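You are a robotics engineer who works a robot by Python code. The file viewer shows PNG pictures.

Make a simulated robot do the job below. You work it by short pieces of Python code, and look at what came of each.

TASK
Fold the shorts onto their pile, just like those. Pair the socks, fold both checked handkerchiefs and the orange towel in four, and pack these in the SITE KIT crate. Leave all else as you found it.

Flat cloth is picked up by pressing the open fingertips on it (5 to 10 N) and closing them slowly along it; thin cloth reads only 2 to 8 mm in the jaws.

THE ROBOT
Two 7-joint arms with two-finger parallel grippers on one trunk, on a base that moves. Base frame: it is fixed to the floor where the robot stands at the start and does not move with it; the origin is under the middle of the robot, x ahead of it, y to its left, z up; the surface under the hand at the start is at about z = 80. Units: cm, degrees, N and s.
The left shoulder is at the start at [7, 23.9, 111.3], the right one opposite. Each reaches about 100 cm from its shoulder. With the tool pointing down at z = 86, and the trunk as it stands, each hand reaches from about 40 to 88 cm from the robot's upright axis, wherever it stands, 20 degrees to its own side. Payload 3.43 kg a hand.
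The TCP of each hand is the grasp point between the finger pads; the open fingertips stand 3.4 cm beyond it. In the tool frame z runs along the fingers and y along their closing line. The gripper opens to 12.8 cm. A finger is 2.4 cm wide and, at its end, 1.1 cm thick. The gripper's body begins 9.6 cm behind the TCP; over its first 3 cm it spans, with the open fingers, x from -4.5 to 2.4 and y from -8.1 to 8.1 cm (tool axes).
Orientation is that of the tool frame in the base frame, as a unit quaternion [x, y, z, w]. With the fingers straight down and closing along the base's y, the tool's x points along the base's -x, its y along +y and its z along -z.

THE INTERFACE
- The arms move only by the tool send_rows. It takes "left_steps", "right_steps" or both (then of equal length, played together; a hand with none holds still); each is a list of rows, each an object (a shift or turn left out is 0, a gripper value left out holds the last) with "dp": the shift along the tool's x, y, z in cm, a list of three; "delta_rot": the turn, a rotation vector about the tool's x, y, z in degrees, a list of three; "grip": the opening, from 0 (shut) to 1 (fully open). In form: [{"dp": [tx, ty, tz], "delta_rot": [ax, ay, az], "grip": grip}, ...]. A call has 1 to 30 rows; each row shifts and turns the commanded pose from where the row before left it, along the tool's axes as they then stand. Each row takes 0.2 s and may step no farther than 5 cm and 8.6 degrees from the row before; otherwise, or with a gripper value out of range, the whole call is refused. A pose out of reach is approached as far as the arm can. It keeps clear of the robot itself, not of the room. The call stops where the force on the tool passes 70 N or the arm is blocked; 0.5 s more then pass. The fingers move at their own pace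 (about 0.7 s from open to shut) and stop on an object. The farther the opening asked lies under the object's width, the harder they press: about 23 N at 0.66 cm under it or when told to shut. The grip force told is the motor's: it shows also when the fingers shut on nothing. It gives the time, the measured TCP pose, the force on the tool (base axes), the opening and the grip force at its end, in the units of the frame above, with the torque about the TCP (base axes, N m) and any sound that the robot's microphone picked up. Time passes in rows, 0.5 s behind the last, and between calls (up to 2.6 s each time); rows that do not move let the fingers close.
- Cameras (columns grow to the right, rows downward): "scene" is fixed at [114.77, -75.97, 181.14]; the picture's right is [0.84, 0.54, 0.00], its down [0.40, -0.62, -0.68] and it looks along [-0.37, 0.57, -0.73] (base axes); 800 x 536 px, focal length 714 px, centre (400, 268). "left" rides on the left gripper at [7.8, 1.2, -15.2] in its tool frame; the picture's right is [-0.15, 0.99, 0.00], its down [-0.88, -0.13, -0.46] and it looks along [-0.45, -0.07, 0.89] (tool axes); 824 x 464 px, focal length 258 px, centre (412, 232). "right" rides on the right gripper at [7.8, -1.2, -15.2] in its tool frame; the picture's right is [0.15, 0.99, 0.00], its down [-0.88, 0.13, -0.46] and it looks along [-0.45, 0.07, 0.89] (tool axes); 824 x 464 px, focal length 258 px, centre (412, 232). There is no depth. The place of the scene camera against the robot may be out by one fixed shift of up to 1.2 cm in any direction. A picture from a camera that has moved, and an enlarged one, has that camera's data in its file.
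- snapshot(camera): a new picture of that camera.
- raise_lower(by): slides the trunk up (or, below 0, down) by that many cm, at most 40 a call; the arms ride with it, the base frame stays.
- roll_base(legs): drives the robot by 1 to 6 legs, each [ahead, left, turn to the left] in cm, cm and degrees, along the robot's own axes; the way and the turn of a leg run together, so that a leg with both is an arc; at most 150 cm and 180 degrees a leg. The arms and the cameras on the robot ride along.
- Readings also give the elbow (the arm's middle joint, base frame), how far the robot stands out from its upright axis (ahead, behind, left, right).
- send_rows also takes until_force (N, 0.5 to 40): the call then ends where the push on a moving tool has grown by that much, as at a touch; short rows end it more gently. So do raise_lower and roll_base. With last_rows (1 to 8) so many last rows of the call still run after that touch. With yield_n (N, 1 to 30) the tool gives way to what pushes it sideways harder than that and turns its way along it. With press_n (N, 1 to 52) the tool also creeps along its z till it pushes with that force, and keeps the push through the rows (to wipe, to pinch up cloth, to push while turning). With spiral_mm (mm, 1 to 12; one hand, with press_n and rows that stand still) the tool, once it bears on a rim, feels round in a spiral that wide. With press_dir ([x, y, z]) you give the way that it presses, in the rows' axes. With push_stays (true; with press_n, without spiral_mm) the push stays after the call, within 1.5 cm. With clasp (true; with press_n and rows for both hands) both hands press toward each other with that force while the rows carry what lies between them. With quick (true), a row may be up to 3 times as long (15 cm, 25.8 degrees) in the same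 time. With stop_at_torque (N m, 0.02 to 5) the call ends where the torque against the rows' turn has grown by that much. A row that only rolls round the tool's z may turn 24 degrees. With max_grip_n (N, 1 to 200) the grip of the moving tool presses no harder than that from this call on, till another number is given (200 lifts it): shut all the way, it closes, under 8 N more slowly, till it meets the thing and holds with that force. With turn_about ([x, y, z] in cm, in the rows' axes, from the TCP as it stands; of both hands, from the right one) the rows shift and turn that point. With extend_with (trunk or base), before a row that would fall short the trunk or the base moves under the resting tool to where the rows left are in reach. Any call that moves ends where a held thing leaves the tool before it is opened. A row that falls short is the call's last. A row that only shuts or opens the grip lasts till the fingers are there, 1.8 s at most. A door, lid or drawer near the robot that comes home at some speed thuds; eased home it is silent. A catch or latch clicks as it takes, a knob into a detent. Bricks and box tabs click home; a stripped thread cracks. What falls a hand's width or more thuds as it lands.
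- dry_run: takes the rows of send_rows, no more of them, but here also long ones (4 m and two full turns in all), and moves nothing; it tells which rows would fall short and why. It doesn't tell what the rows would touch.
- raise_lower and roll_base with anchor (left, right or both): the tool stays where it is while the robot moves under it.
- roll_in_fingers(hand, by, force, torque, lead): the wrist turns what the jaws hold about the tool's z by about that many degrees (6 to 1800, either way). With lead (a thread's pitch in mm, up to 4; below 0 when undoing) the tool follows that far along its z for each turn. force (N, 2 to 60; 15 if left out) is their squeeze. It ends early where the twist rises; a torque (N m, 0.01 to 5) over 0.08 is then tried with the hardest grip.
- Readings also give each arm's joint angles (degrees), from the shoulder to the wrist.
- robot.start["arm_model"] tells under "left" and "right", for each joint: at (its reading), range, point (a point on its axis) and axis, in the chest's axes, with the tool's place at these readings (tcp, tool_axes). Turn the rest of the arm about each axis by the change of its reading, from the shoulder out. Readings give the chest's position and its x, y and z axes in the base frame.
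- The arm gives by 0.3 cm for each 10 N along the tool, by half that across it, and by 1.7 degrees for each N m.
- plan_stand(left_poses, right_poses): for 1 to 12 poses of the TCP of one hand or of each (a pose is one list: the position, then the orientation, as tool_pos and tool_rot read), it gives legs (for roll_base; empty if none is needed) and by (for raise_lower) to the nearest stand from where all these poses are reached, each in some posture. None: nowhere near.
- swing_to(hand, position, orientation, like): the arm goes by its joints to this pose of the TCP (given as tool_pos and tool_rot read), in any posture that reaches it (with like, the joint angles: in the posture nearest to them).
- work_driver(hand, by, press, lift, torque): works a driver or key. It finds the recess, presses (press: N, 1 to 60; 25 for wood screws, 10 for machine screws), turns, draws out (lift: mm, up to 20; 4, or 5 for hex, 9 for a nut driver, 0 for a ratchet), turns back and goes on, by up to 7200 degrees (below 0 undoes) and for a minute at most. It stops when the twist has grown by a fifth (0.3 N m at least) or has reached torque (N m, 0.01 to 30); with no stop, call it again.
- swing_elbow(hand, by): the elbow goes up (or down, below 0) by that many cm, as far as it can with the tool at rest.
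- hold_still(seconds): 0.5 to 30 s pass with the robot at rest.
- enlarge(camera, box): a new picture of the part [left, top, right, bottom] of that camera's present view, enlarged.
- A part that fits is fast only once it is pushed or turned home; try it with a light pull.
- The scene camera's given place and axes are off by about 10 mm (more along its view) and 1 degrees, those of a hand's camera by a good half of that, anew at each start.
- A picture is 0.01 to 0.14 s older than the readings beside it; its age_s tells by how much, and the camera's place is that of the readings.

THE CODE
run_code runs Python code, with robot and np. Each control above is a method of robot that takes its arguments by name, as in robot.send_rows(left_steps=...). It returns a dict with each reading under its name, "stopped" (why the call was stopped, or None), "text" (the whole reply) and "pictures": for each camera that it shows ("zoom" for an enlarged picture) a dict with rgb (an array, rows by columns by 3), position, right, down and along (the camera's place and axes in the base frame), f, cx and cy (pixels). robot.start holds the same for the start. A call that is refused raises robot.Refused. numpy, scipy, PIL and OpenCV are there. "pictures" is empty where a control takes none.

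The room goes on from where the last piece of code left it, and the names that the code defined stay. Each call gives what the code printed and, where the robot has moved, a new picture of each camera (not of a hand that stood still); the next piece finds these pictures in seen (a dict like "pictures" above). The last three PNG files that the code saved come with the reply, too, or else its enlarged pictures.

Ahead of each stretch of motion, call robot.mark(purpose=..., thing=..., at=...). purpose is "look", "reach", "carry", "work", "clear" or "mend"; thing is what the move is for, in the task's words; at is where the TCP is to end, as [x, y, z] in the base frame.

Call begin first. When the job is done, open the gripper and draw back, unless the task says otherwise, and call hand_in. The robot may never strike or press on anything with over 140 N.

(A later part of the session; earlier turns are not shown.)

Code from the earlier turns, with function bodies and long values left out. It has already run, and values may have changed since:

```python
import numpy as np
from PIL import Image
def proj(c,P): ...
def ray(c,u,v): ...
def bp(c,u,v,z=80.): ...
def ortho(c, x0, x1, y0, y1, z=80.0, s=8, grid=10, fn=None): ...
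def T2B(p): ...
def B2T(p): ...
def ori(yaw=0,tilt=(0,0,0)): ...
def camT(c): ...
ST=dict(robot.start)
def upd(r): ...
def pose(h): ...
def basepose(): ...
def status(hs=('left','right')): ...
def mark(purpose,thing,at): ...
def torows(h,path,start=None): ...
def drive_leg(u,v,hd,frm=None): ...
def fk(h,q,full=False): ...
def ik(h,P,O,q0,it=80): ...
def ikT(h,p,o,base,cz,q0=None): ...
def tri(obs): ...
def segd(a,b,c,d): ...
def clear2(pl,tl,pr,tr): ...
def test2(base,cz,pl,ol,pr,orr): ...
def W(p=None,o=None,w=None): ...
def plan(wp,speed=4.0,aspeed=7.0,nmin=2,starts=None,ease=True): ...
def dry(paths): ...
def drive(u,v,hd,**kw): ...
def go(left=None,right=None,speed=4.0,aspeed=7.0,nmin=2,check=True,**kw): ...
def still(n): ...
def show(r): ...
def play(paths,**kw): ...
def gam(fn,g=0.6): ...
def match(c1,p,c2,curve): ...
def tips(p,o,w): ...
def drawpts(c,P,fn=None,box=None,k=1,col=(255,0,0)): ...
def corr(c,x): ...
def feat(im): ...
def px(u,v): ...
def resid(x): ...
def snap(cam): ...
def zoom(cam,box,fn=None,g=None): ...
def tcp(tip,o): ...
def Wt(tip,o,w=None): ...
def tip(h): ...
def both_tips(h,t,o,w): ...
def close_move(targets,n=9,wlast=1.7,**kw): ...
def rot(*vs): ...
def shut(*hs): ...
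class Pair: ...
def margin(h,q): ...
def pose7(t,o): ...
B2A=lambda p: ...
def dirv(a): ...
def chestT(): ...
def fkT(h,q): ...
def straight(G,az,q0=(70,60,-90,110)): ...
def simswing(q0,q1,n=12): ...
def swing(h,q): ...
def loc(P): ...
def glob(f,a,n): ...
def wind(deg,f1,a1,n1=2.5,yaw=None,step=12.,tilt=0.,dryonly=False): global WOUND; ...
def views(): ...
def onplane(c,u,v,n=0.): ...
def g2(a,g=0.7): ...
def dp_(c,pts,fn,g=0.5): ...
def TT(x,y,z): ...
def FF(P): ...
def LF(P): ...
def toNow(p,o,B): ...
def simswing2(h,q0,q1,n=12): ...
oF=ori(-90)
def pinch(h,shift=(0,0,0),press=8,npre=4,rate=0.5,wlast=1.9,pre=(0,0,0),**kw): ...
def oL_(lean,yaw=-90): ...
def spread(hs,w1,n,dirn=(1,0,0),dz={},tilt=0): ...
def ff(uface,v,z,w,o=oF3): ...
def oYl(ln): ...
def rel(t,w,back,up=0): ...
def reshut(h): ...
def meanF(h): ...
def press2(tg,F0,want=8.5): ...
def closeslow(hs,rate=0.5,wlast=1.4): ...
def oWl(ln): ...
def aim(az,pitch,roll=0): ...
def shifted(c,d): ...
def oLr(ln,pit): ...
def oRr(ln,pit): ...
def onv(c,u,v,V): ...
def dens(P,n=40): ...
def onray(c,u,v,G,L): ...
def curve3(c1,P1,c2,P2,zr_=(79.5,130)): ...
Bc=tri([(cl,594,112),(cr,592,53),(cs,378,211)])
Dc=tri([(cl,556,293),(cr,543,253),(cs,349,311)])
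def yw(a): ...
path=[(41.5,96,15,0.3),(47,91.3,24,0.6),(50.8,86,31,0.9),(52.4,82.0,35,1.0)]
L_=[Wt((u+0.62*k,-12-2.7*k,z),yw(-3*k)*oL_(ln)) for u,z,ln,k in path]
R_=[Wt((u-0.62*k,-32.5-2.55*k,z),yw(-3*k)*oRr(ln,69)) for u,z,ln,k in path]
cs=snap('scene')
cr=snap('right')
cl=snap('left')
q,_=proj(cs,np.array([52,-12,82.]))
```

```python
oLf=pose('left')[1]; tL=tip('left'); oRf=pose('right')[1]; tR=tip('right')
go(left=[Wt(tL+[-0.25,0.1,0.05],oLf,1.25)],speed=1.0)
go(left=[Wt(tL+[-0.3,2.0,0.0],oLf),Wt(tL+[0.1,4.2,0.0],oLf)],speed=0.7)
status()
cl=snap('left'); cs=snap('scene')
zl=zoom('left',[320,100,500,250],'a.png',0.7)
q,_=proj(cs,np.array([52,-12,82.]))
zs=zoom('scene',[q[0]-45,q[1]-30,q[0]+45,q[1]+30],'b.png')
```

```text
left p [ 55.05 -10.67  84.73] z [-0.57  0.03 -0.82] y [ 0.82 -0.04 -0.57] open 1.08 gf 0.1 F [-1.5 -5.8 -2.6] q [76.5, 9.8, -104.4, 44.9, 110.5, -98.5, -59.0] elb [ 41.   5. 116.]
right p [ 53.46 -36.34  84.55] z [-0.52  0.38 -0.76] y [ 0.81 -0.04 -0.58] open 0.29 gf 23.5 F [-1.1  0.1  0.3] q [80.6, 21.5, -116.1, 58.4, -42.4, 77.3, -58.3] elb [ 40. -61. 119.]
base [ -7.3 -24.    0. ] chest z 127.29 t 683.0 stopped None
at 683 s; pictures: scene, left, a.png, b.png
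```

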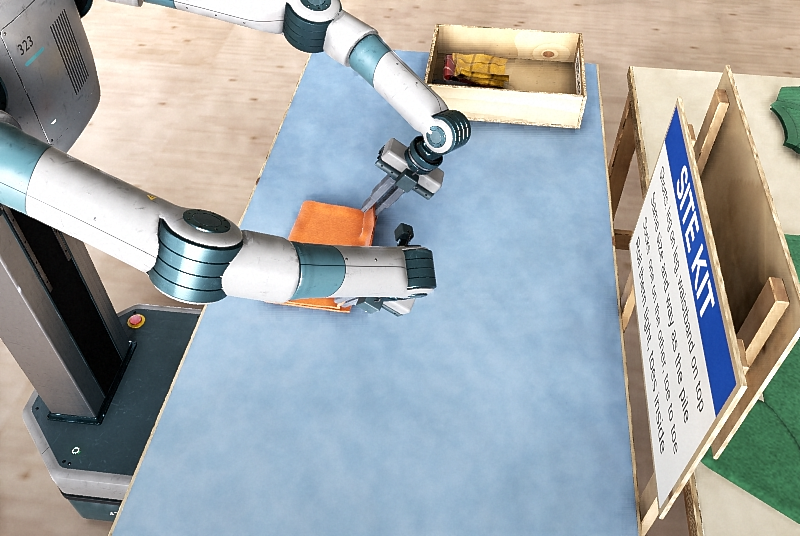

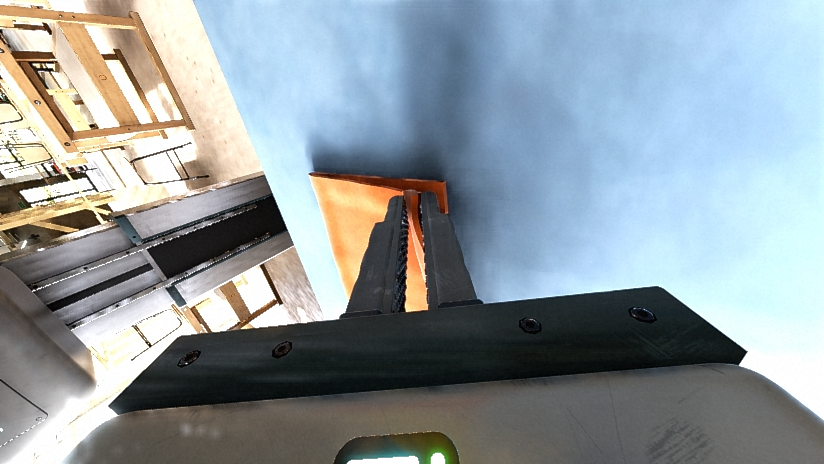

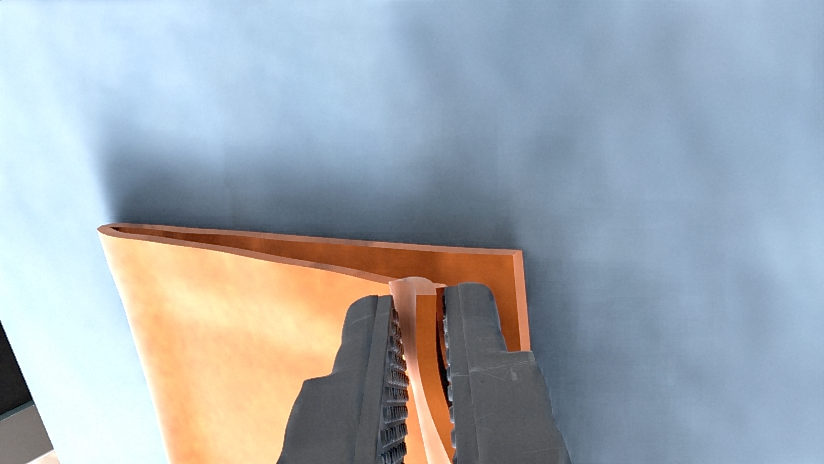

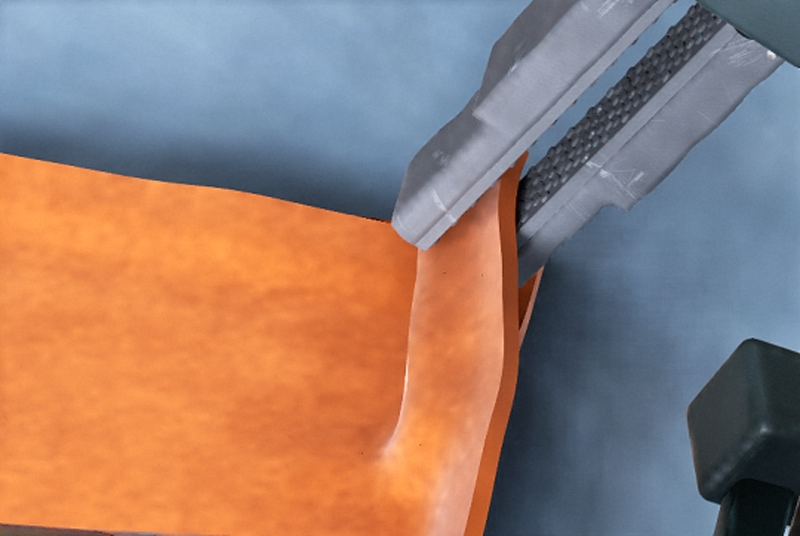

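```python
mark('clear','orange towel',(58,-22,92))
tL=tip('left'); tR=tip('right')
go(left=[Wt(tL+[0.05,0,0],oLf,1.4)],right=[Wt(tR+[0.05,0,0.05],oRf,1.4)],speed=1.0)
go(left=[Wt(tL+[2.0,-0.1,0.1],yw(-3)*oL_(32)),Wt(tL+[4.2,-0.2,0.9],yw(-3)*oL_(27)),Wt(tL+[4.8,-0.5,6],yw(-10)*oL_(18))],
   right=[Wt(tR+[2.0,-0.1,0.15],yw(-3)*oRr(33,69)),Wt(tR+[4.2,-0.2,1.0],yw(-3)*oRr(29,69)),Wt(tR+[5,-3,6],yw(-3)*oRr(20,72))],speed=1.3)
mark('reach','orange towel',(46.4,-22.5,84))
oT=ori(-183)
go(left=[Wt((53,-15,92),oL_(8,-135),6),Wt((46.6,-21.5,91),oT,10)],right=[Wt((50,-50,95),oRr(8,82),4),Wt((40,-56,98),oF,5)],speed=3.5)
status()
cl=snap('left'); cs=snap('scene')
q,_=proj(cs,np.array([46,-22,82.]))
zs=zoom('scene',[q[0]-105,q[1]-70,q[0]+105,q[1]+70],'b.png')
```

```text
left p [ 46.53 -21.53  94.54] z [-0. -0. -1.] y [-0.05 -1.    0.  ] open 9.97 gf 0.0 F [ 0.4  0.3 -0.5] q [90.5, 18.7, -104.1, 105.2, 86.7, -76.3, -96.5] elb [ 41.  11. 126.]
right p [ 39.99 -56.19 101.42] z [ 0.  0. -1.] y [1. 0. 0.] open 4.93 gf 0.1 F [-0.7  0.3 -0.1] q [116.1, 59.5, -126.2, 127.0, -87.7, 71.3, -26.8] elb [ 22. -83. 136.]
base [ -7.3 -24.    0. ] chest z 126.87 t 689.8 stopped None
at 690 s; pictures: scene, right, left, b.png
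```

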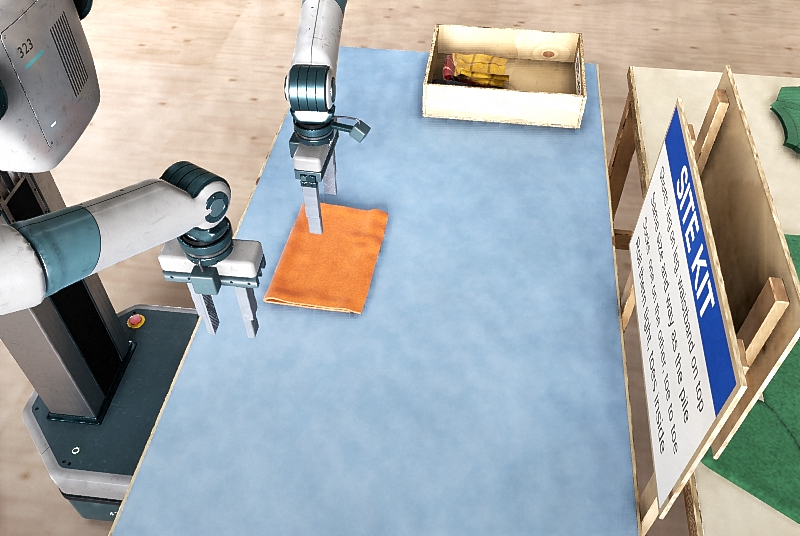

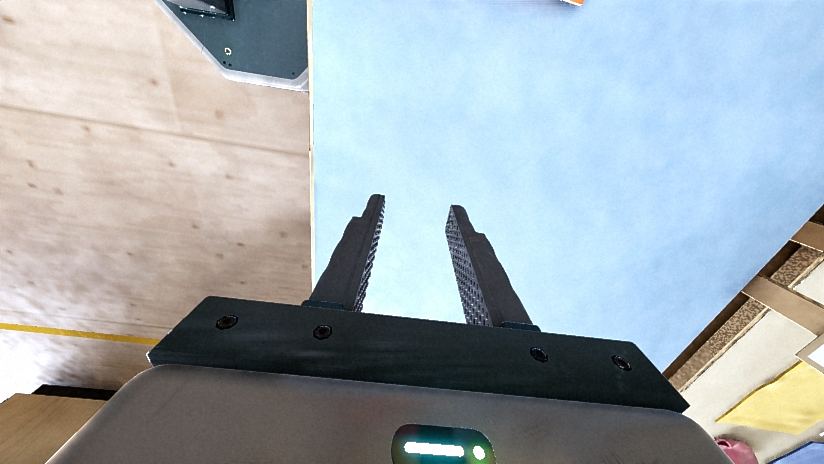

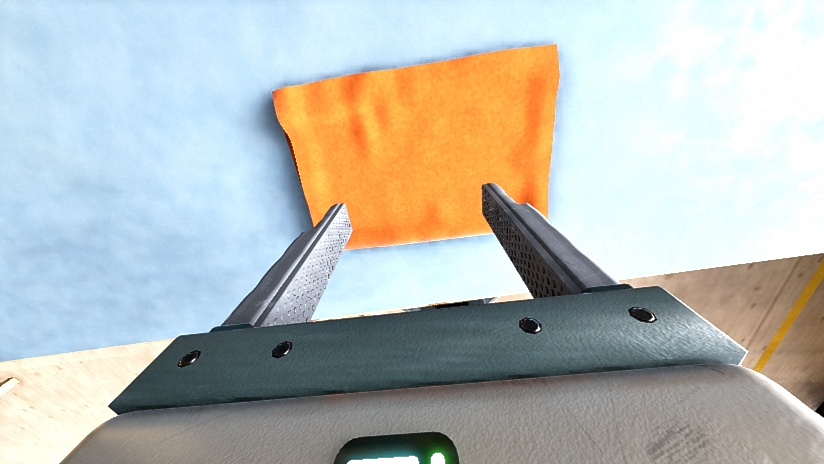

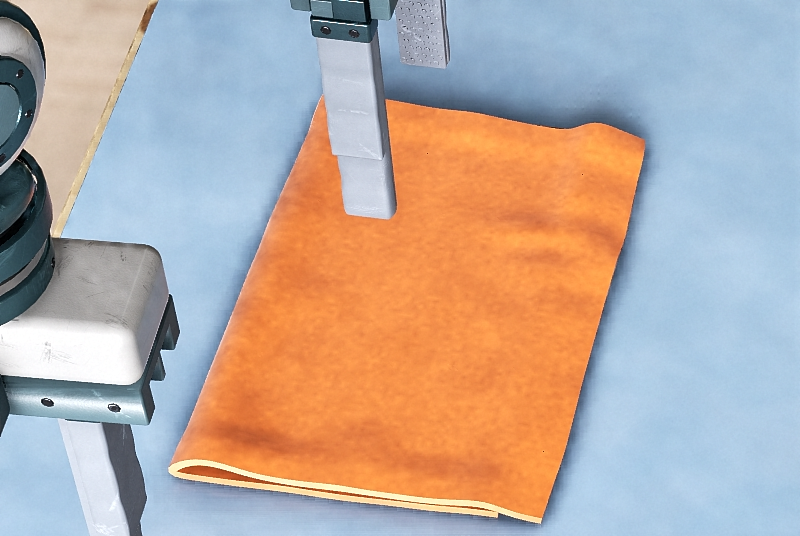

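```python
print('top corners',tri([(cl,273,91),(zs,646,140)]),tri([(cl,557,43),(zs,541,521)]))
print('fold ends',bp(zs,169,470,80.9).round(1),bp(zs,323,97,81.3).round(1),bp(cl,549,217,81).round(1))
print('lower right corner',bp(zs,497,515,80.3).round(1))
print('left edges',[bp(cl,*p,80.9).round(1) for p in[(285,135),(296,170),(305,200),(313,225)]])
print('right edges',[bp(cl,*p,80.9).round(1) for p in[(560,77),(555,120),(551,170),(549,210)]])
a=ortho(cl,32,62,-42,-2,80.9,16,5); b=ortho(cs,32,62,-42,-2,80.9,16,5)
Image.fromarray(np.hstack([a,b])).save('a.png')
```

```text
top corners (array([57.2 , -9.96, 81.34]), [0.04, 0.04]) (array([ 55.72, -36.8 ,  80.7 ]), [0.14, 0.14])
fold ends [ 36.9 -35.9  80.9] [38.8 -8.5 81.3] [ 38.4 -36.6  81. ]
lower right corner [ 53.3 -36.4  80.3]
left edges [array([53.3, -9.2, 80.9]), array([49.6, -8.9, 80.9]), array([46.1, -8.5, 80.9]), array([42.8, -8.3, 80.9])]
right edges [array([ 53.1, -37.1,  80.9]), array([ 49.3, -36.8,  80.9]), array([ 44.1, -36.7,  80.9]), array([ 39.2, -36.6,  80.9])]
at 690 s; pictures: a.png
```

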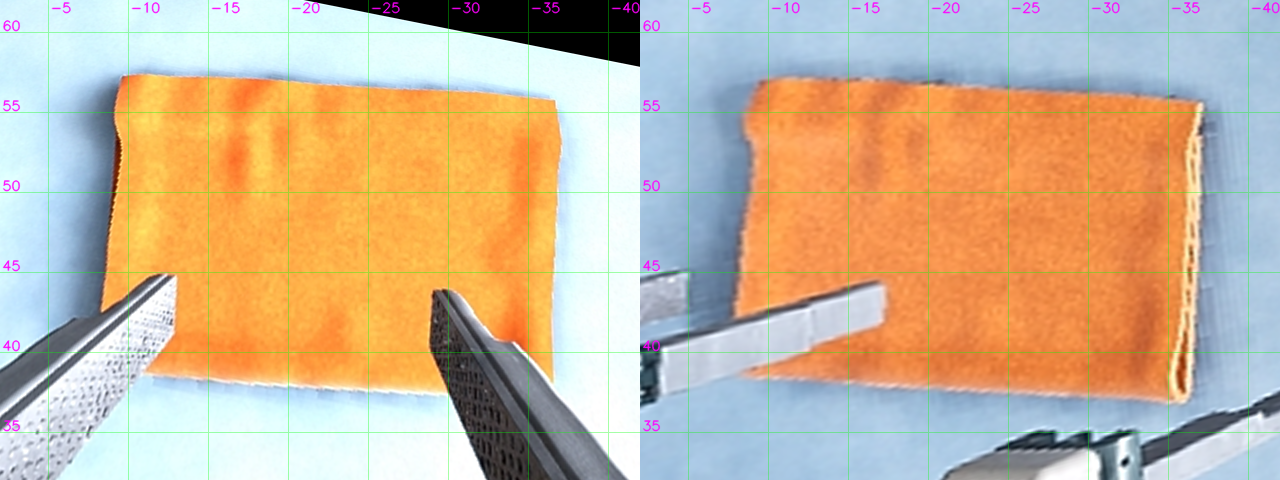

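```python
go(left=[Wt((46.3,-22.6,84),oT,10),Wt((46.3,-22.6,81.2),oT,10)],speed=2.0)
F0=meanF('left')
mark('work','orange towel',(46.3,-22.6,84))
pinch('left',press=9,npre=5,rate=0.45,wlast=2.6)
status(['left']); print(tip('left').round(2),(meanF('left')-F0).round(1))
cl=snap('left'); cs=snap('scene')
q,_=proj(cs,np.array([47,-22,82.]))
zs=zoom('scene',[q[0]-84,q[1]-56,q[0]+84,q[1]+56],'b.png')
zl=zoom('left',[240,30,600,310],'a.png',0.8)
```

```text
NOTE ['stopped in row 22 (left hand): the held thing left the tool; the commanded pose is now the measured one']
STOPPED stopped in row 22 (left hand): the held thing left the tool; the commanded pose is now the measured one
left p [ 46.44 -22.65  84.22] z [ 0. -0. -1.] y [-0.06 -1.    0.  ] open 1.04 gf 21.1 F [-0.4  0.2  3.5] q [81.6, 15.7, -108.7, 98.9, 78.0, -70.5, -96.9] elb [ 41.   9. 120.]
base [ -7.3 -24.    0. ] chest z 126.83 t 698.1 stopped None
[ 46.44 -22.66  80.82] [-0.6 -0.4  3.9]
at 698 s; pictures: scene, left, b.png, a.png
```

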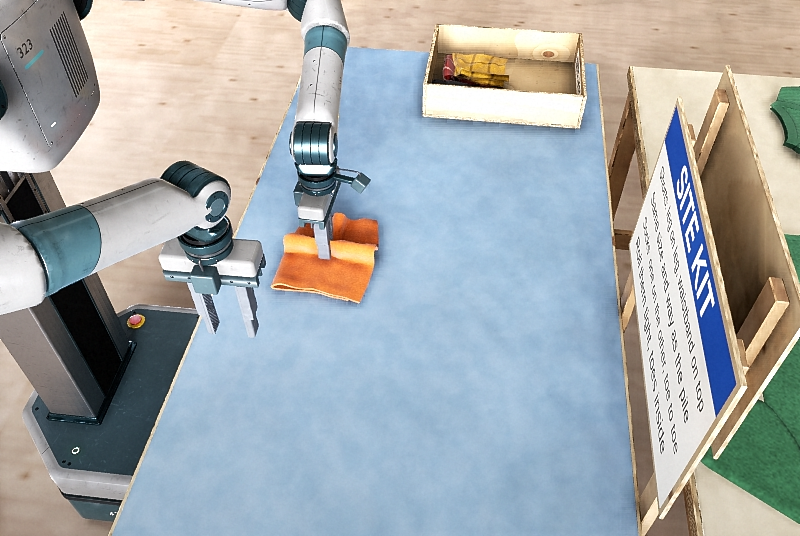

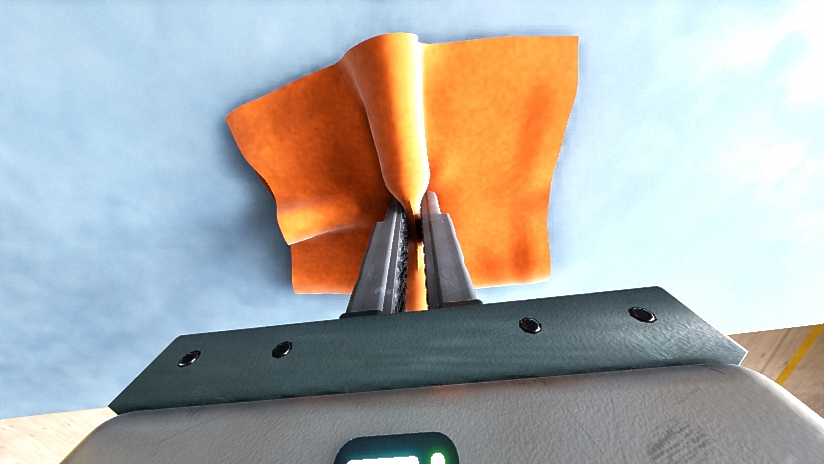

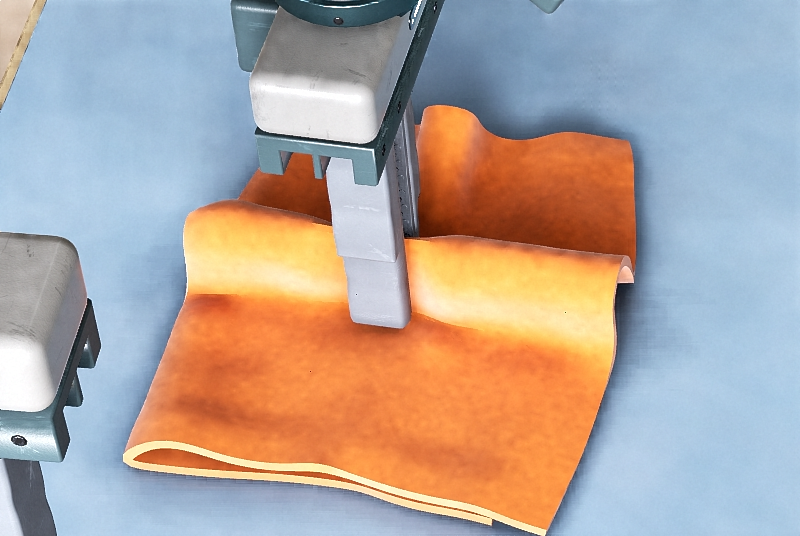

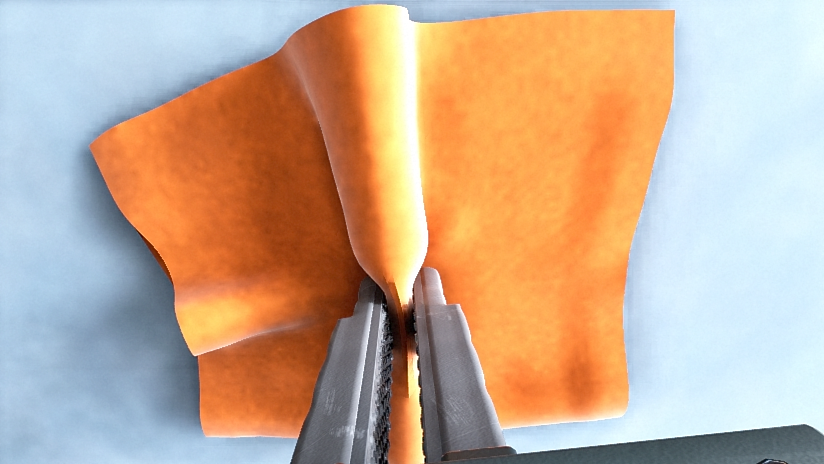

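```python
mark('carry','orange towel',(85,41,86))
go(left=[Wt((46.4,-22.6,86),oT),Wt((46.6,-22.4,92),oT),Wt((48,-20.5,100),ori(-176))],speed=1.8)
status(['left'])
cs=snap('scene'); q,_=proj(cs,np.array([48,-20.5,96.]))
zs=zoom('scene',[q[0]-90,q[1]-60,q[0]+90,q[1]+60],'c.png')
cl=snap('left'); zl=zoom('left',[280,20,560,260],'b.png',0.8)
```

```text
left p [ 48.01 -20.48 103.21] z [ 0.  0. -1.] y [ 0.07 -1.   -0.  ] open 1.01 gf 20.3 F [ 0.6 -0.1 -1.5] q [97.5, 20.6, -98.8, 104.8, 95.0, -82.5, -92.7] elb [ 40.  12. 131.]
base [ -7.3 -24.    0. ] chest z 126.33 t 701.7 stopped None
at 702 s; pictures: scene, left, c.png, b.png
```

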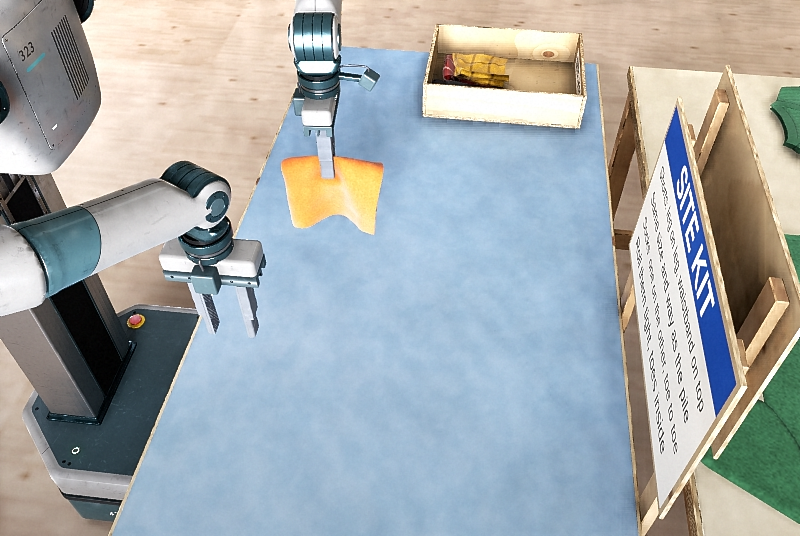

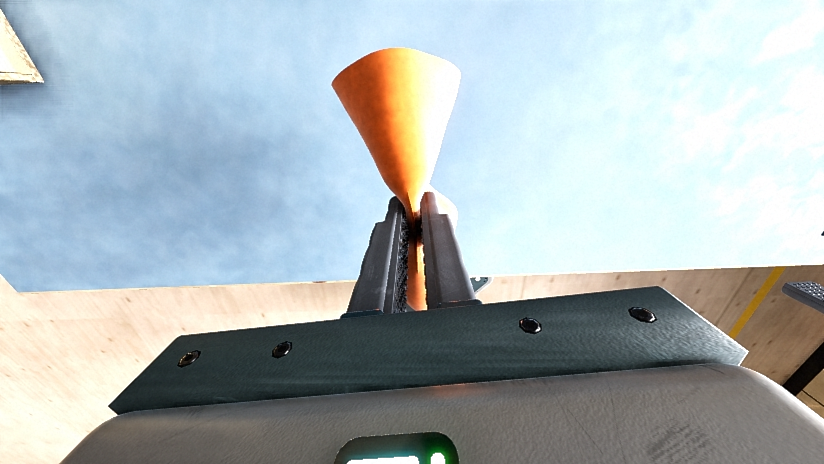

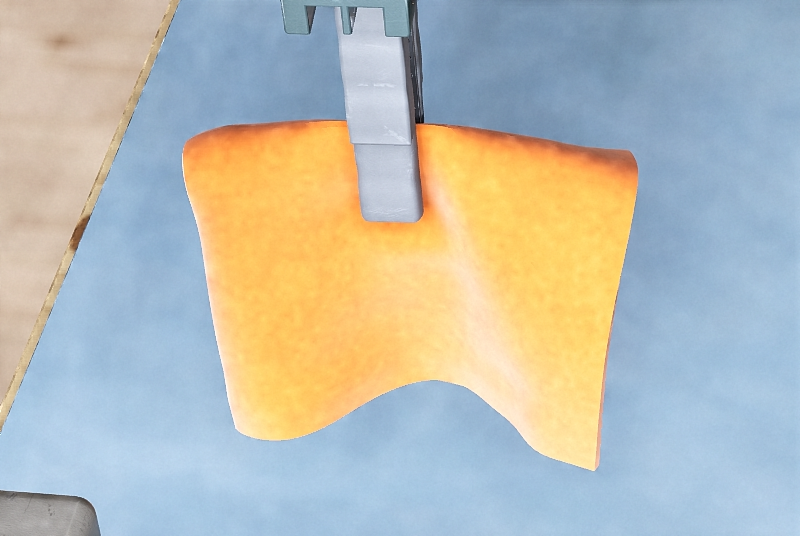

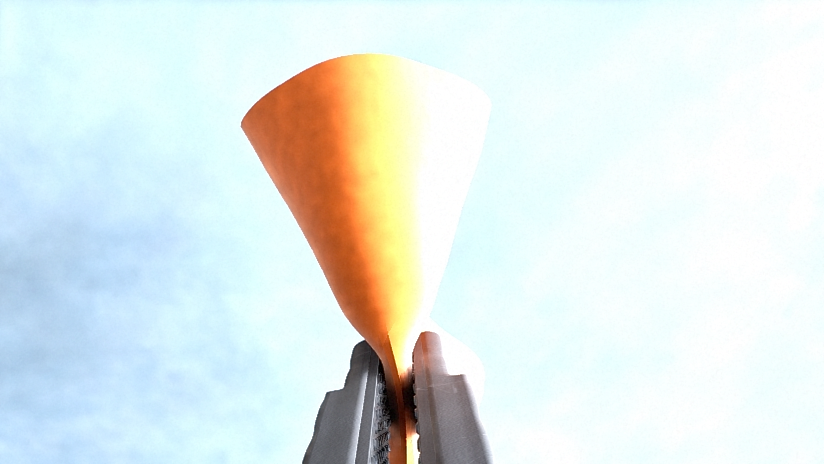

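```python
for B in ((-4,14,0),(-1,14,0),(2,14,0)):
  for t,ln in (((93,41,101),-42),((92,41,91),-42),((86,41,83),-42),((86,41,83),-20),((85,46,83),0),((85,34,83),0)):
    o=oL_(ln); q_,e,pts=ikT('left',tcp(t,o),o,B,126.5,[96,36,-115,62,90,-53,-51]); print(B,t,ln,np.round(q_),np.round(e,2))
print(ST['stands out'] if 'stands out' in ST else [k for k in ST])
```

```text
(-4, 14, 0) (93, 41, 101) -42 [  93.   22. -113.   48.   83.  -40.  -53.] 0.02
(-4, 14, 0) (92, 41, 91) -42 [  86.   21. -115.   46.   78.  -32.  -48.] 0.01
(-4, 14, 0) (86, 41, 83) -42 [  83.   26. -120.   61.   55.  -30.  -21.] 0.01
(-4, 14, 0) (86, 41, 83) -20 [  79.   11. -108.   21.  101.  -53.  -79.] 0.02
(-4, 14, 0) (85, 46, 83) 0 [  78.    8. -108.    5.  111.  -73.  -93.] 6.79
(-4, 14, 0) (85, 34, 83) 0 [  78.   -0. -109.    5.  109.  -73.  -85.] 6.53
(-1, 14, 0) (93, 41, 101) -42 [  97.   26. -116.   60.   76.  -40.  -42.] 0.01
(-1, 14, 0) (92, 41, 91) -42 [  89.   25. -119.   58.   68.  -33.  -34.] 0.01
(-1, 14, 0) (86, 41, 83) -42 [  84.   30. -120.   70.   46.  -33.  -13.] 0.01
(-1, 14, 0) (86, 41, 83) -20 [  83.   20. -113.   44.   94.  -50.  -63.] 0.03
(-1, 14, 0) (85, 46, 83) 0 [  78.    8. -109.    5.  111.  -74.  -93.] 4.27
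(-1, 14, 0) (85, 34, 83) 0 [  78.   -1. -110.    5.  109.  -75.  -85.] 4.01
(2, 14, 0) (93, 41, 101) -42 [  99.   30. -118.   70.   70.  -40.  -33.] 0.0
(2, 14, 0) (92, 41, 91) -42 [  91.   29. -121.   68.   60.  -35.  -24.] 0.03
(2, 14, 0) (86, 41, 83) -42 [  84.   33. -119.   78.   40.  -37.   -7.] 0.0
(2, 14, 0) (86, 41, 83) -20 [  85.   25. -116.   56.   89.  -48.  -53.] 0.01
(2, 14, 0) (85, 46, 83) 0 [  78.    8. -110.    5.  111.  -76.  -94.] 1.71
(2, 14, 0) (85, 34, 83) 0 [  78.   -2. -110.    5.  109.  -76.  -86.] 1.33
[66.0, 30.0, 42.0, 68.0]
at 702 s; pictures: none, as the robot has not moved
```

```python
drive(-0.5,14,0)
status(['left'])
oK3=oL_(-42)
go(left=[Wt((62,22,104.5),oL_(-6,-158)),Wt((77,36,105),oL_(-26,-115)),Wt((88,40.3,101),oK3)],speed=3.0,aspeed=6)
status(['left'])
cs=snap('scene'); q,_=proj(cs,np.array([84,41,90.]))
zs=zoom('scene',[q[0]-90,q[1]-58,q[0]+90,q[1]+62],'c.png')
cl=snap('left'); Image.fromarray(g2(cl['rgb'],0.85)).save('b.png')
```

```text
left p [ 54.77  17.76 103.14] z [ 0.  0. -1.] y [ 0.07 -1.   -0.  ] open 1.01 gf 20.8 F [ 0.5  0.1 -1.3] q [97.5, 20.6, -98.8, 104.9, 94.9, -82.4, -92.7] elb [ 47.  51. 131.]
base [-0.7 14.3  0.1] chest z 126.33 t 704.9 stopped None
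left p [ 85.71  40.23 103.51] z [ 0.67 -0.   -0.74] y [ 0.74 -0.    0.67] open 1.01 gf 20.7 F [ 0.7  0.6 -1.6] q [88.2, 35.7, -96.2, 78.8, 55.6, -54.4, -33.5] elb [ 43.  61. 126.]
base [-0.7 14.3  0.1] chest z 127.11 t 709.5 stopped None
Traceback (most recent call last):
  File "code219", line 7, in <module>
    zs=zoom('scene',[q[0]-90,q[1]-58,q[0]+90,q[1]+62],'c.png')
  File "code30", line 12, in zoom
    z=robot.enlarge(camera=cam,box=[int(b) for b in box])['pictures']['zoom']
      ~~~~~~~~~~~~~^^^^^^^^^^^^^^^^^^^^^^^^^^^^^^^^^^^^^^
Refused: -2 is not a number from 0 to 536
at 710 s; pictures: scene, right, left
```

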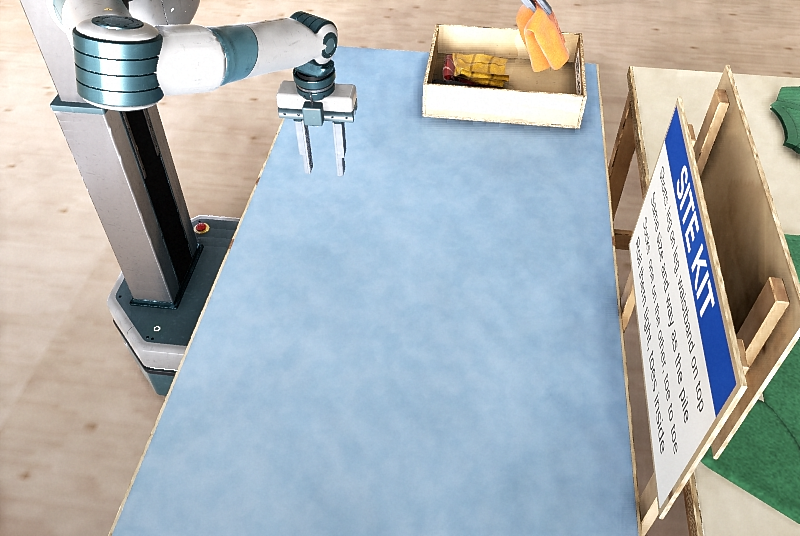

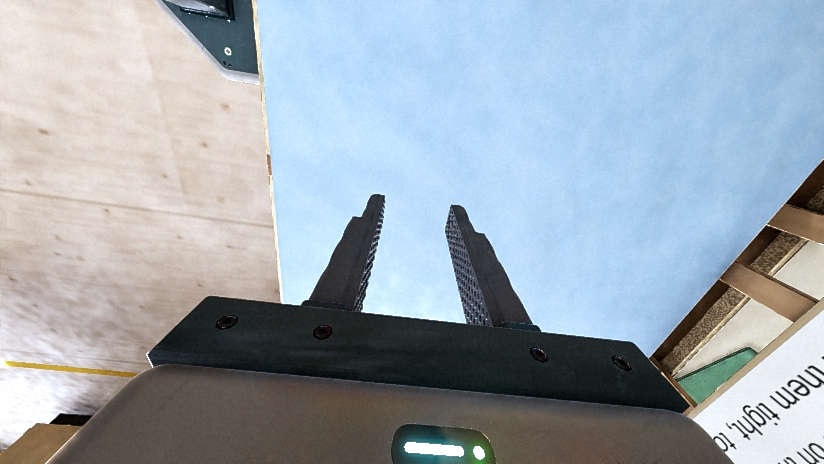

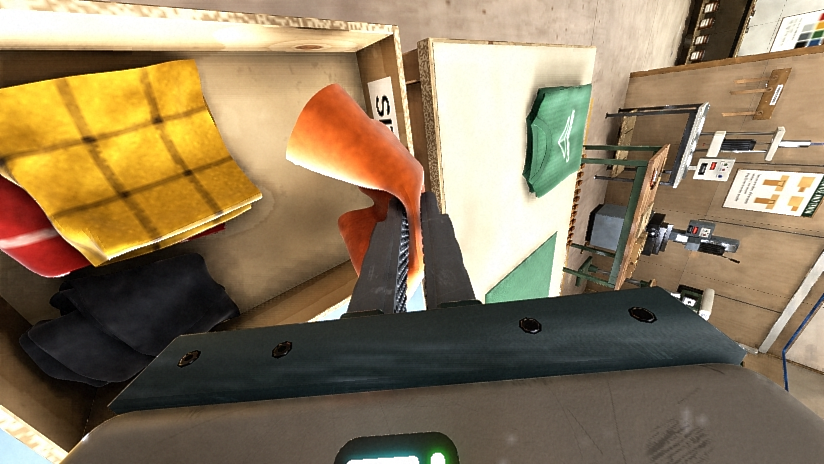

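```python
cs=snap('scene'); cl=snap('left'); cr=snap('right')
zs=zoom('scene',[470,0,610,94],'c.png')
for p in [(535,72),(560,68),(568,58),(520,10),(517,22)]:
    print(p,[onv(cs,*p,V).round(1) for V in (32,36,48)])
print(proj(cs,tip('left'))[0])
```

```text
(535, 72) [array([86.5, 32. , 91.2]), array([86.9, 36. , 88.7]), array([87.9, 48. , 81.4])]
(560, 68) [array([92.1, 32. , 92.6]), array([92.6, 36. , 90.2]), array([94.1, 48. , 83. ])]
(568, 58) [array([93.5, 32. , 95.3]), array([94.1, 36. , 93. ]), array([95.7, 48. , 86. ])]
(520, 10) [array([ 81.3,  32. , 106.3]), array([ 81.5,  36. , 104.3]), array([82.1, 48. , 98.2])]
(517, 22) [array([ 80.9,  32. , 103.4]), array([ 81.1,  36. , 101.3]), array([81.7, 48. , 95. ])]
[546.64786093  16.11539841]
at 710 s; pictures: c.png
```

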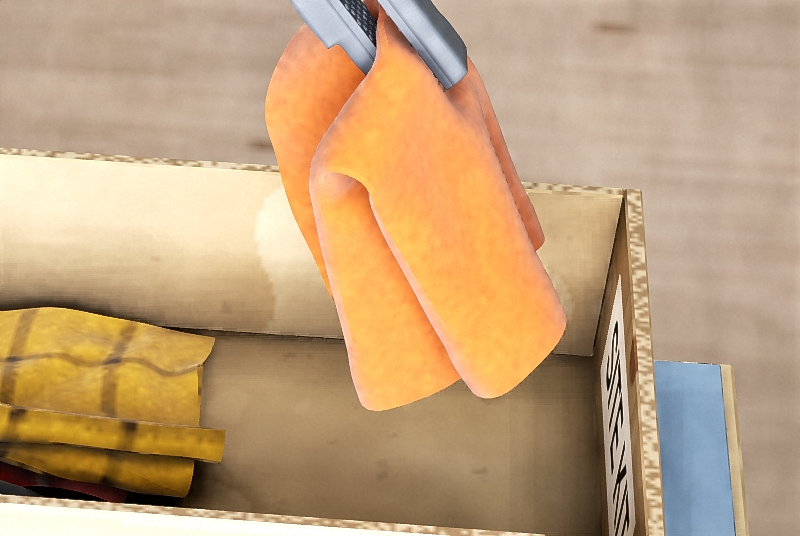

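```python
V=40.3
go(left=[Wt((90.5,V,96),oK3),Wt((91.3,V,91.6),oK3),Wt((88.3,V,90),oK3),Wt((85.6,V,88),oK3),Wt((85.7,V,85.5),oK3),Wt((87,V,82.9),oK3)],speed=1.5)
status(['left'])
cs=snap('scene'); zs=zoom('scene',[470,10,610,104],'c.png')
cl=snap('left'); Image.fromarray(g2(cl['rgb'],0.85)).save('b.png')
```

```text
left p [84.72 40.25 85.58] z [ 0.67 -0.   -0.74] y [ 0.74 -0.    0.67] open 1.01 gf 19.6 F [-0.8  0.4  0.5] q [73.8, 31.6, -99.1, 69.6, 42.0, -41.8, -25.3] elb [ 43.  58. 116.]
base [-0.7 14.3  0.1] chest z 127.09 t 713.3 stopped None
at 713 s; pictures: scene, left, c.png, b.png
```

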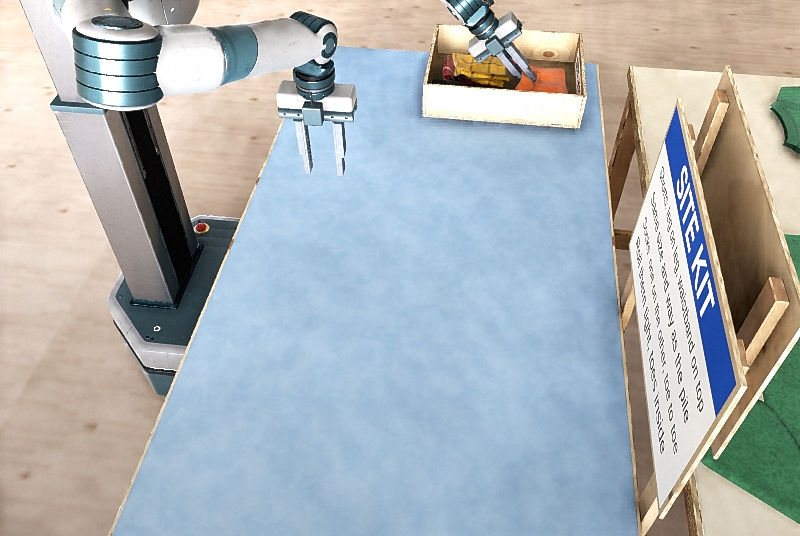

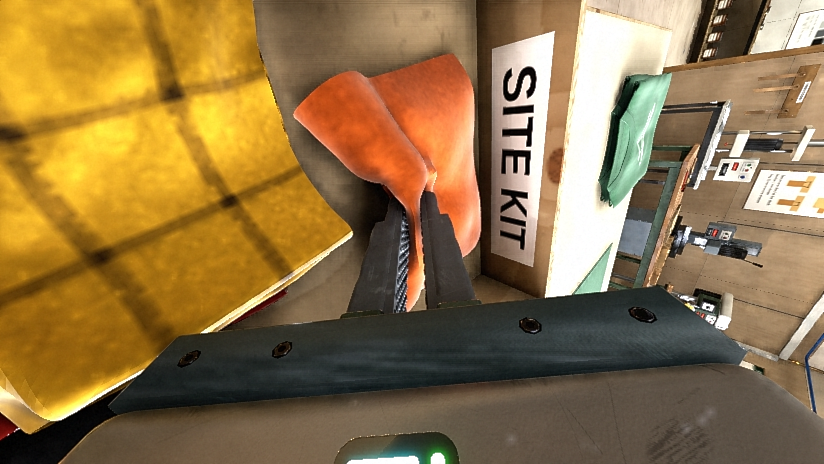

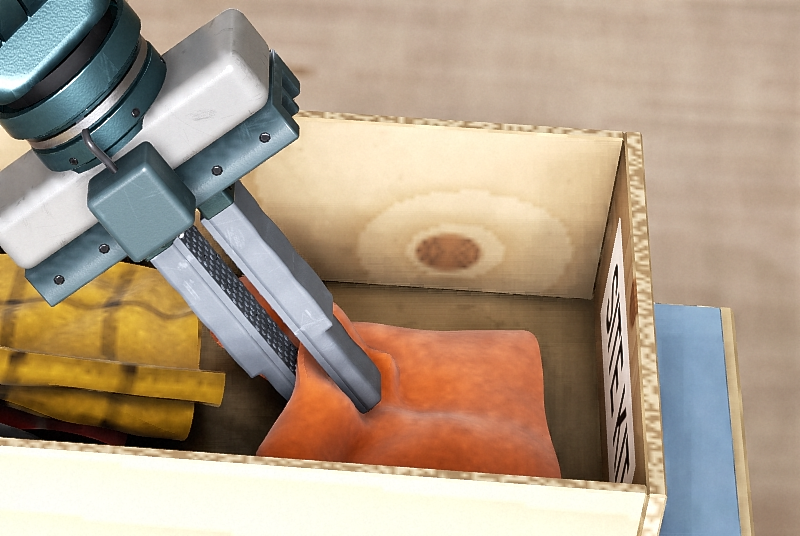

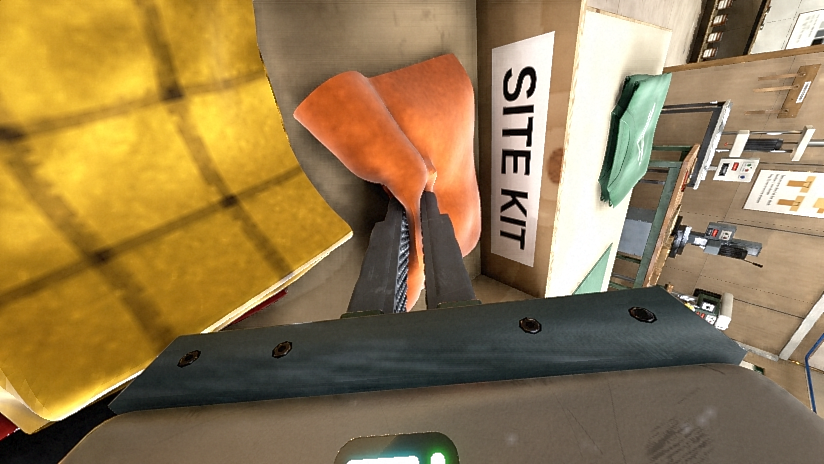

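```python
zl=zoom('left',[270,30,510,210],'a.png',0.6)
zs=zoom('scene',[505,52,577,100],'c.png',0.8)
print(bp(cl,455,55,82).round(1),bp(cl,470,85,82).round(1),bp(cl,480,230,82).round(1))
```

```text
[94.1 50.2 82. ] [95.9 48.  82. ] [96.7 33.8 82. ]
at 713 s; pictures: a.png, c.png
```

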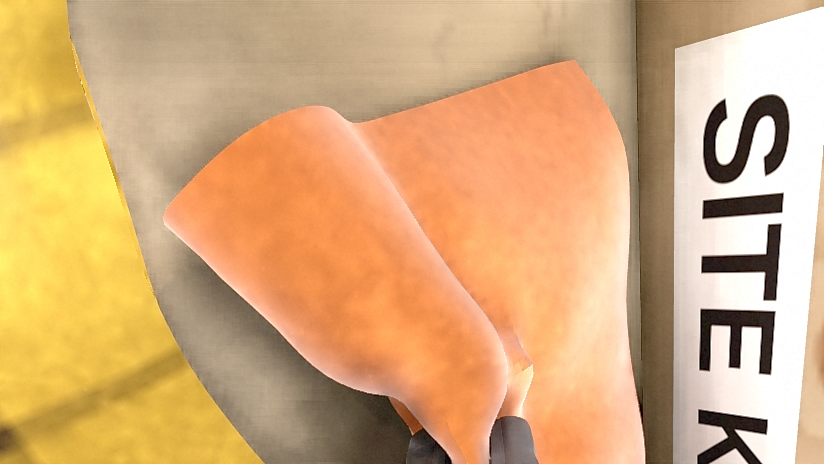

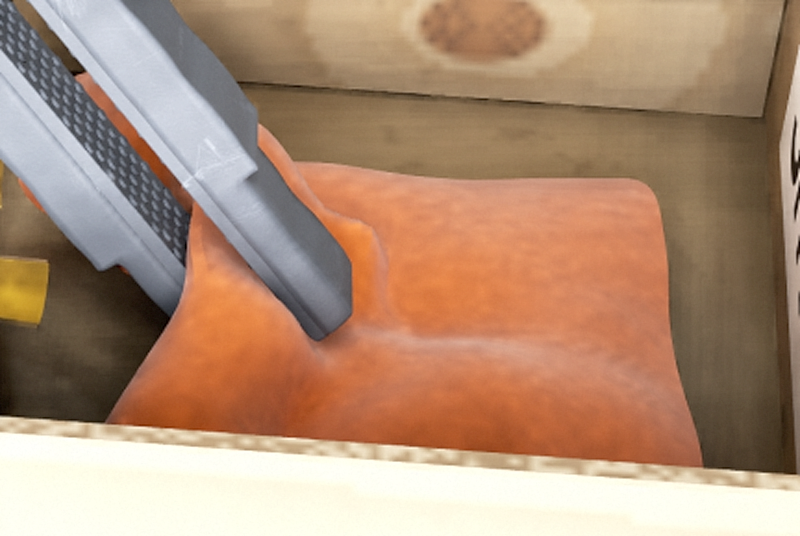

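```python
mark('clear','orange towel',(83,38,104))
go(left=[Wt((86.7,V,83.4),oK3,2.6)],speed=0.8)
go(left=[Wt((84.3,V,86),oK3,2.8),Wt((82.3,V,88.8),oK3,2.8),Wt((83,V-1.5,94),oL_(-30),2.8),Wt((86,V-4,100),oL_(-16),2.8)],speed=2.0)
status(['left'])
cs=snap('scene'); zs=zoom('scene',[490,30,595,100],'c.png',0.8)
cl=snap('left'); zl=zoom('left',[240,40,560,280],'b.png',0.75)
```

```text
left p [ 84.99  36.31 103.27] z [ 0.27 -0.   -0.96] y [ 0.96 -0.    0.27] open 2.59 gf 0.1 F [-0.1 -1.3 -1.3] q [90.4, 21.1, -92.9, 51.7, 83.8, -74.0, -58.3] elb [ 47.  51. 127.]
base [-0.7 14.3  0.1] chest z 127.16 t 717.0 stopped None
at 717 s; pictures: scene, left, c.png, b.png
```

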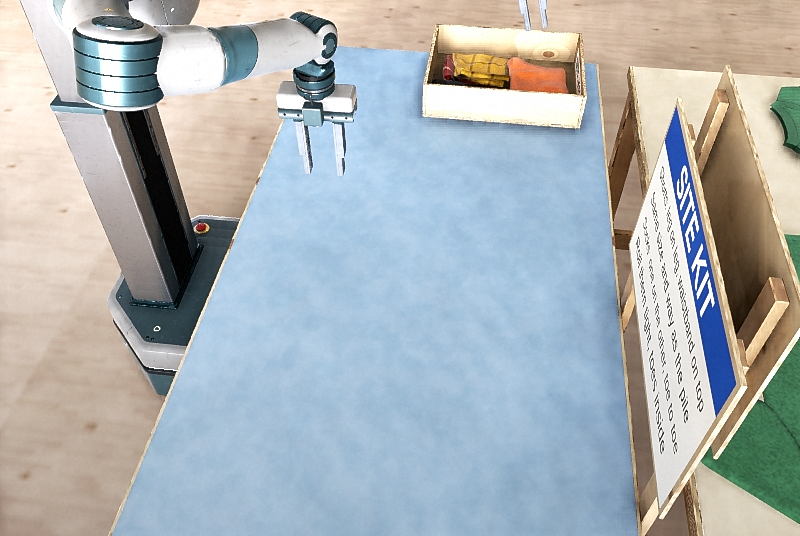

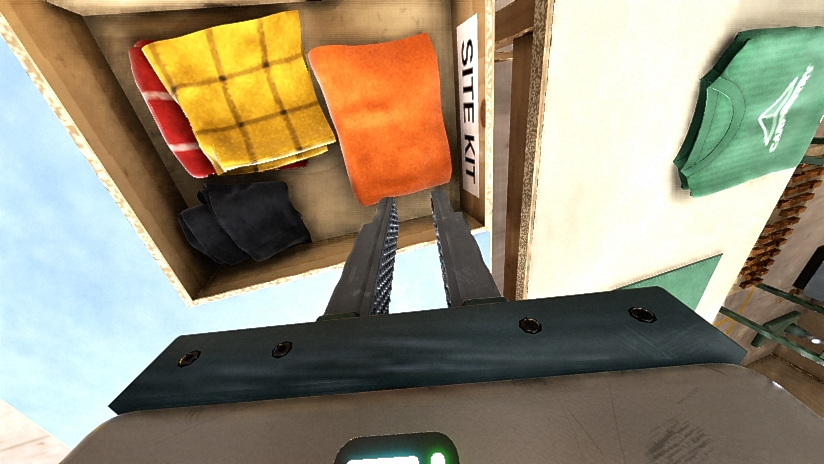

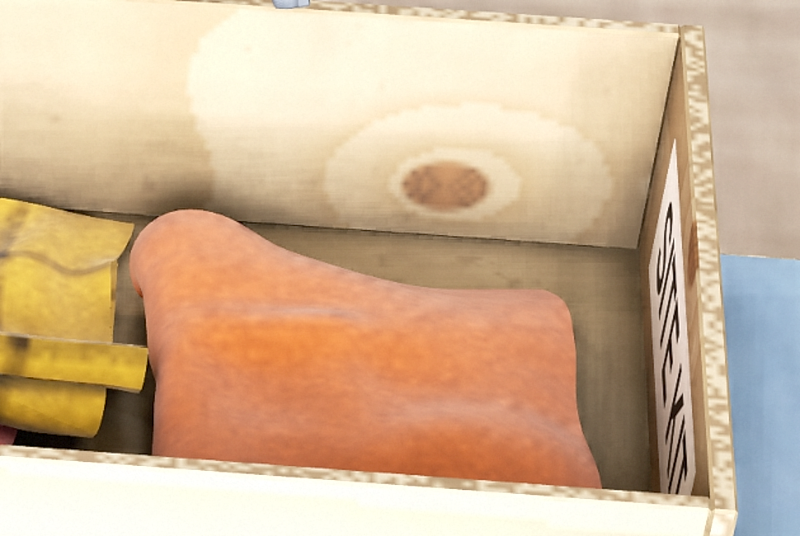

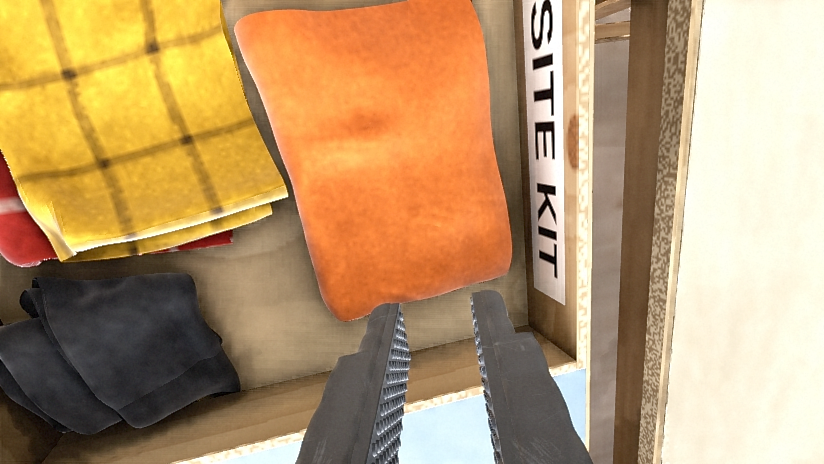

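```python
zl=zoom('left',[290,15,490,165],'b.png',0.7)
a=ortho(cl,58,102,22,60,82.6,16,5,'a.png')
print('far corner',tri([(zs,563,295),(cl,426,33)]))
print('hump',tri([(zs,190,210),(cl,325,45)]),tri([(zs,131,260),(cl,308,54)]))
print('mid +v edge',tri([(zs,400,285),(cl,385,41)]))
```

```text
far corner (array([95.24, 50.56, 81.31]), [0.25, 0.25])
hump (array([82.6 , 49.97, 84.14]), [0.18, 0.18]) (array([80.72, 49.71, 82.25]), [0.1, 0.1])
mid +v edge (array([89.8 , 50.16, 81.64]), [0.08, 0.08])
at 717 s; pictures: b.png, a.png
```

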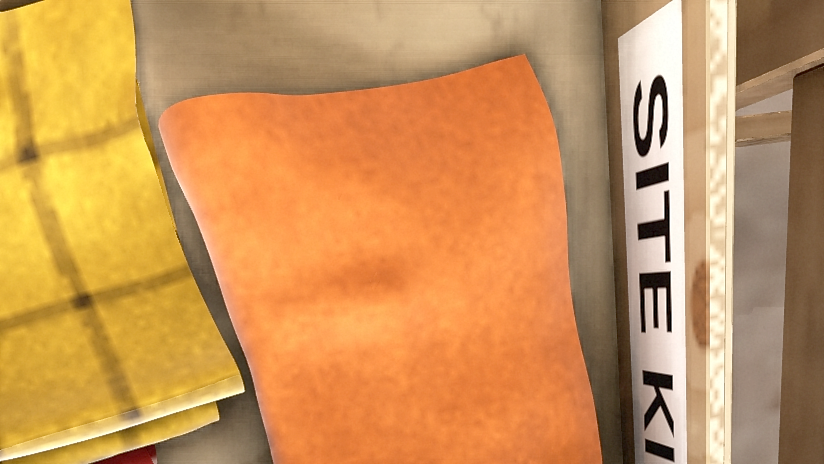

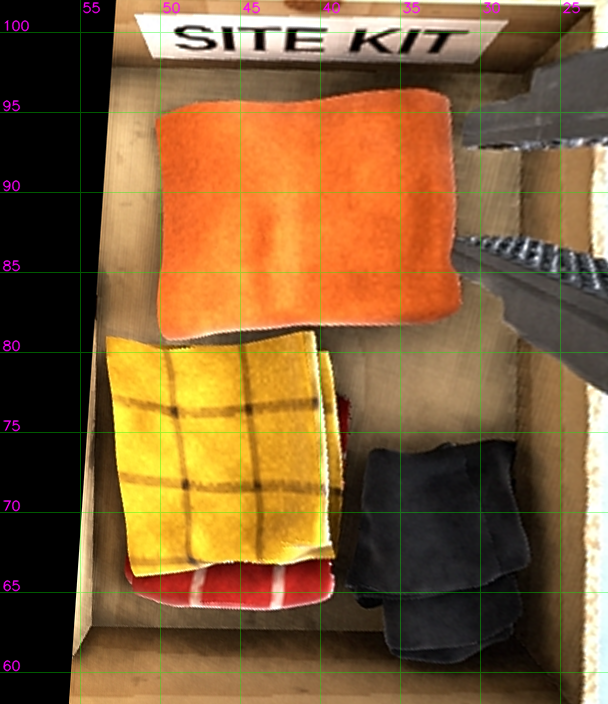

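```python
oV=rot((24,0,0))*oL_(-10)
mark('clear','orange towel',(87,19,101))
go(left=[Wt((88,19,97),oV,4)],speed=3.0)
status(['left'])
cl=snap('left'); q,_=proj(cl,np.array([89,33,82.])); print(q,cl['position'])
zl=zoom('left',[q[0]-80,q[1]-55,q[0]+80,q[1]+35],'b.png',0.6)
q,_=proj(cl,np.array([72,40,83.]))
zl2=zoom('left',[q[0]-100,max(0,q[1]-75),q[0]+100,q[1]+85],'a.png',0.6)
```

```text
DRY: left hand would fall short: row 5, 6, 7, 8 (row 5: the arm is stretched; short by 1.8 cm and 2.0 degrees; no clear posture reaches the last pose from here; it does with the base 20.0 cm ahead and 0.0 to the left; with extend_with the robot looks for a place from which the rows are in reach)
Traceback (most recent call last):
  File "code225", line 3, in <module>
    go(left=[Wt((88,19,97),oV,4)],speed=3.0)
    ~~^^^^^^^^^^^^^^^^^^^^^^^^^^^^^^^^^^^^^^
  File "code9", line 8, in go
    if 'every row is in reach' not in tx or 'short' in tx: print('DRY:',tx); raise RuntimeError('dry run')
                                                                             ^^^^^^^^^^^^^^^^^^^^^^^^^^^^^
RuntimeError: dry run
at 717 s; pictures: scene
```

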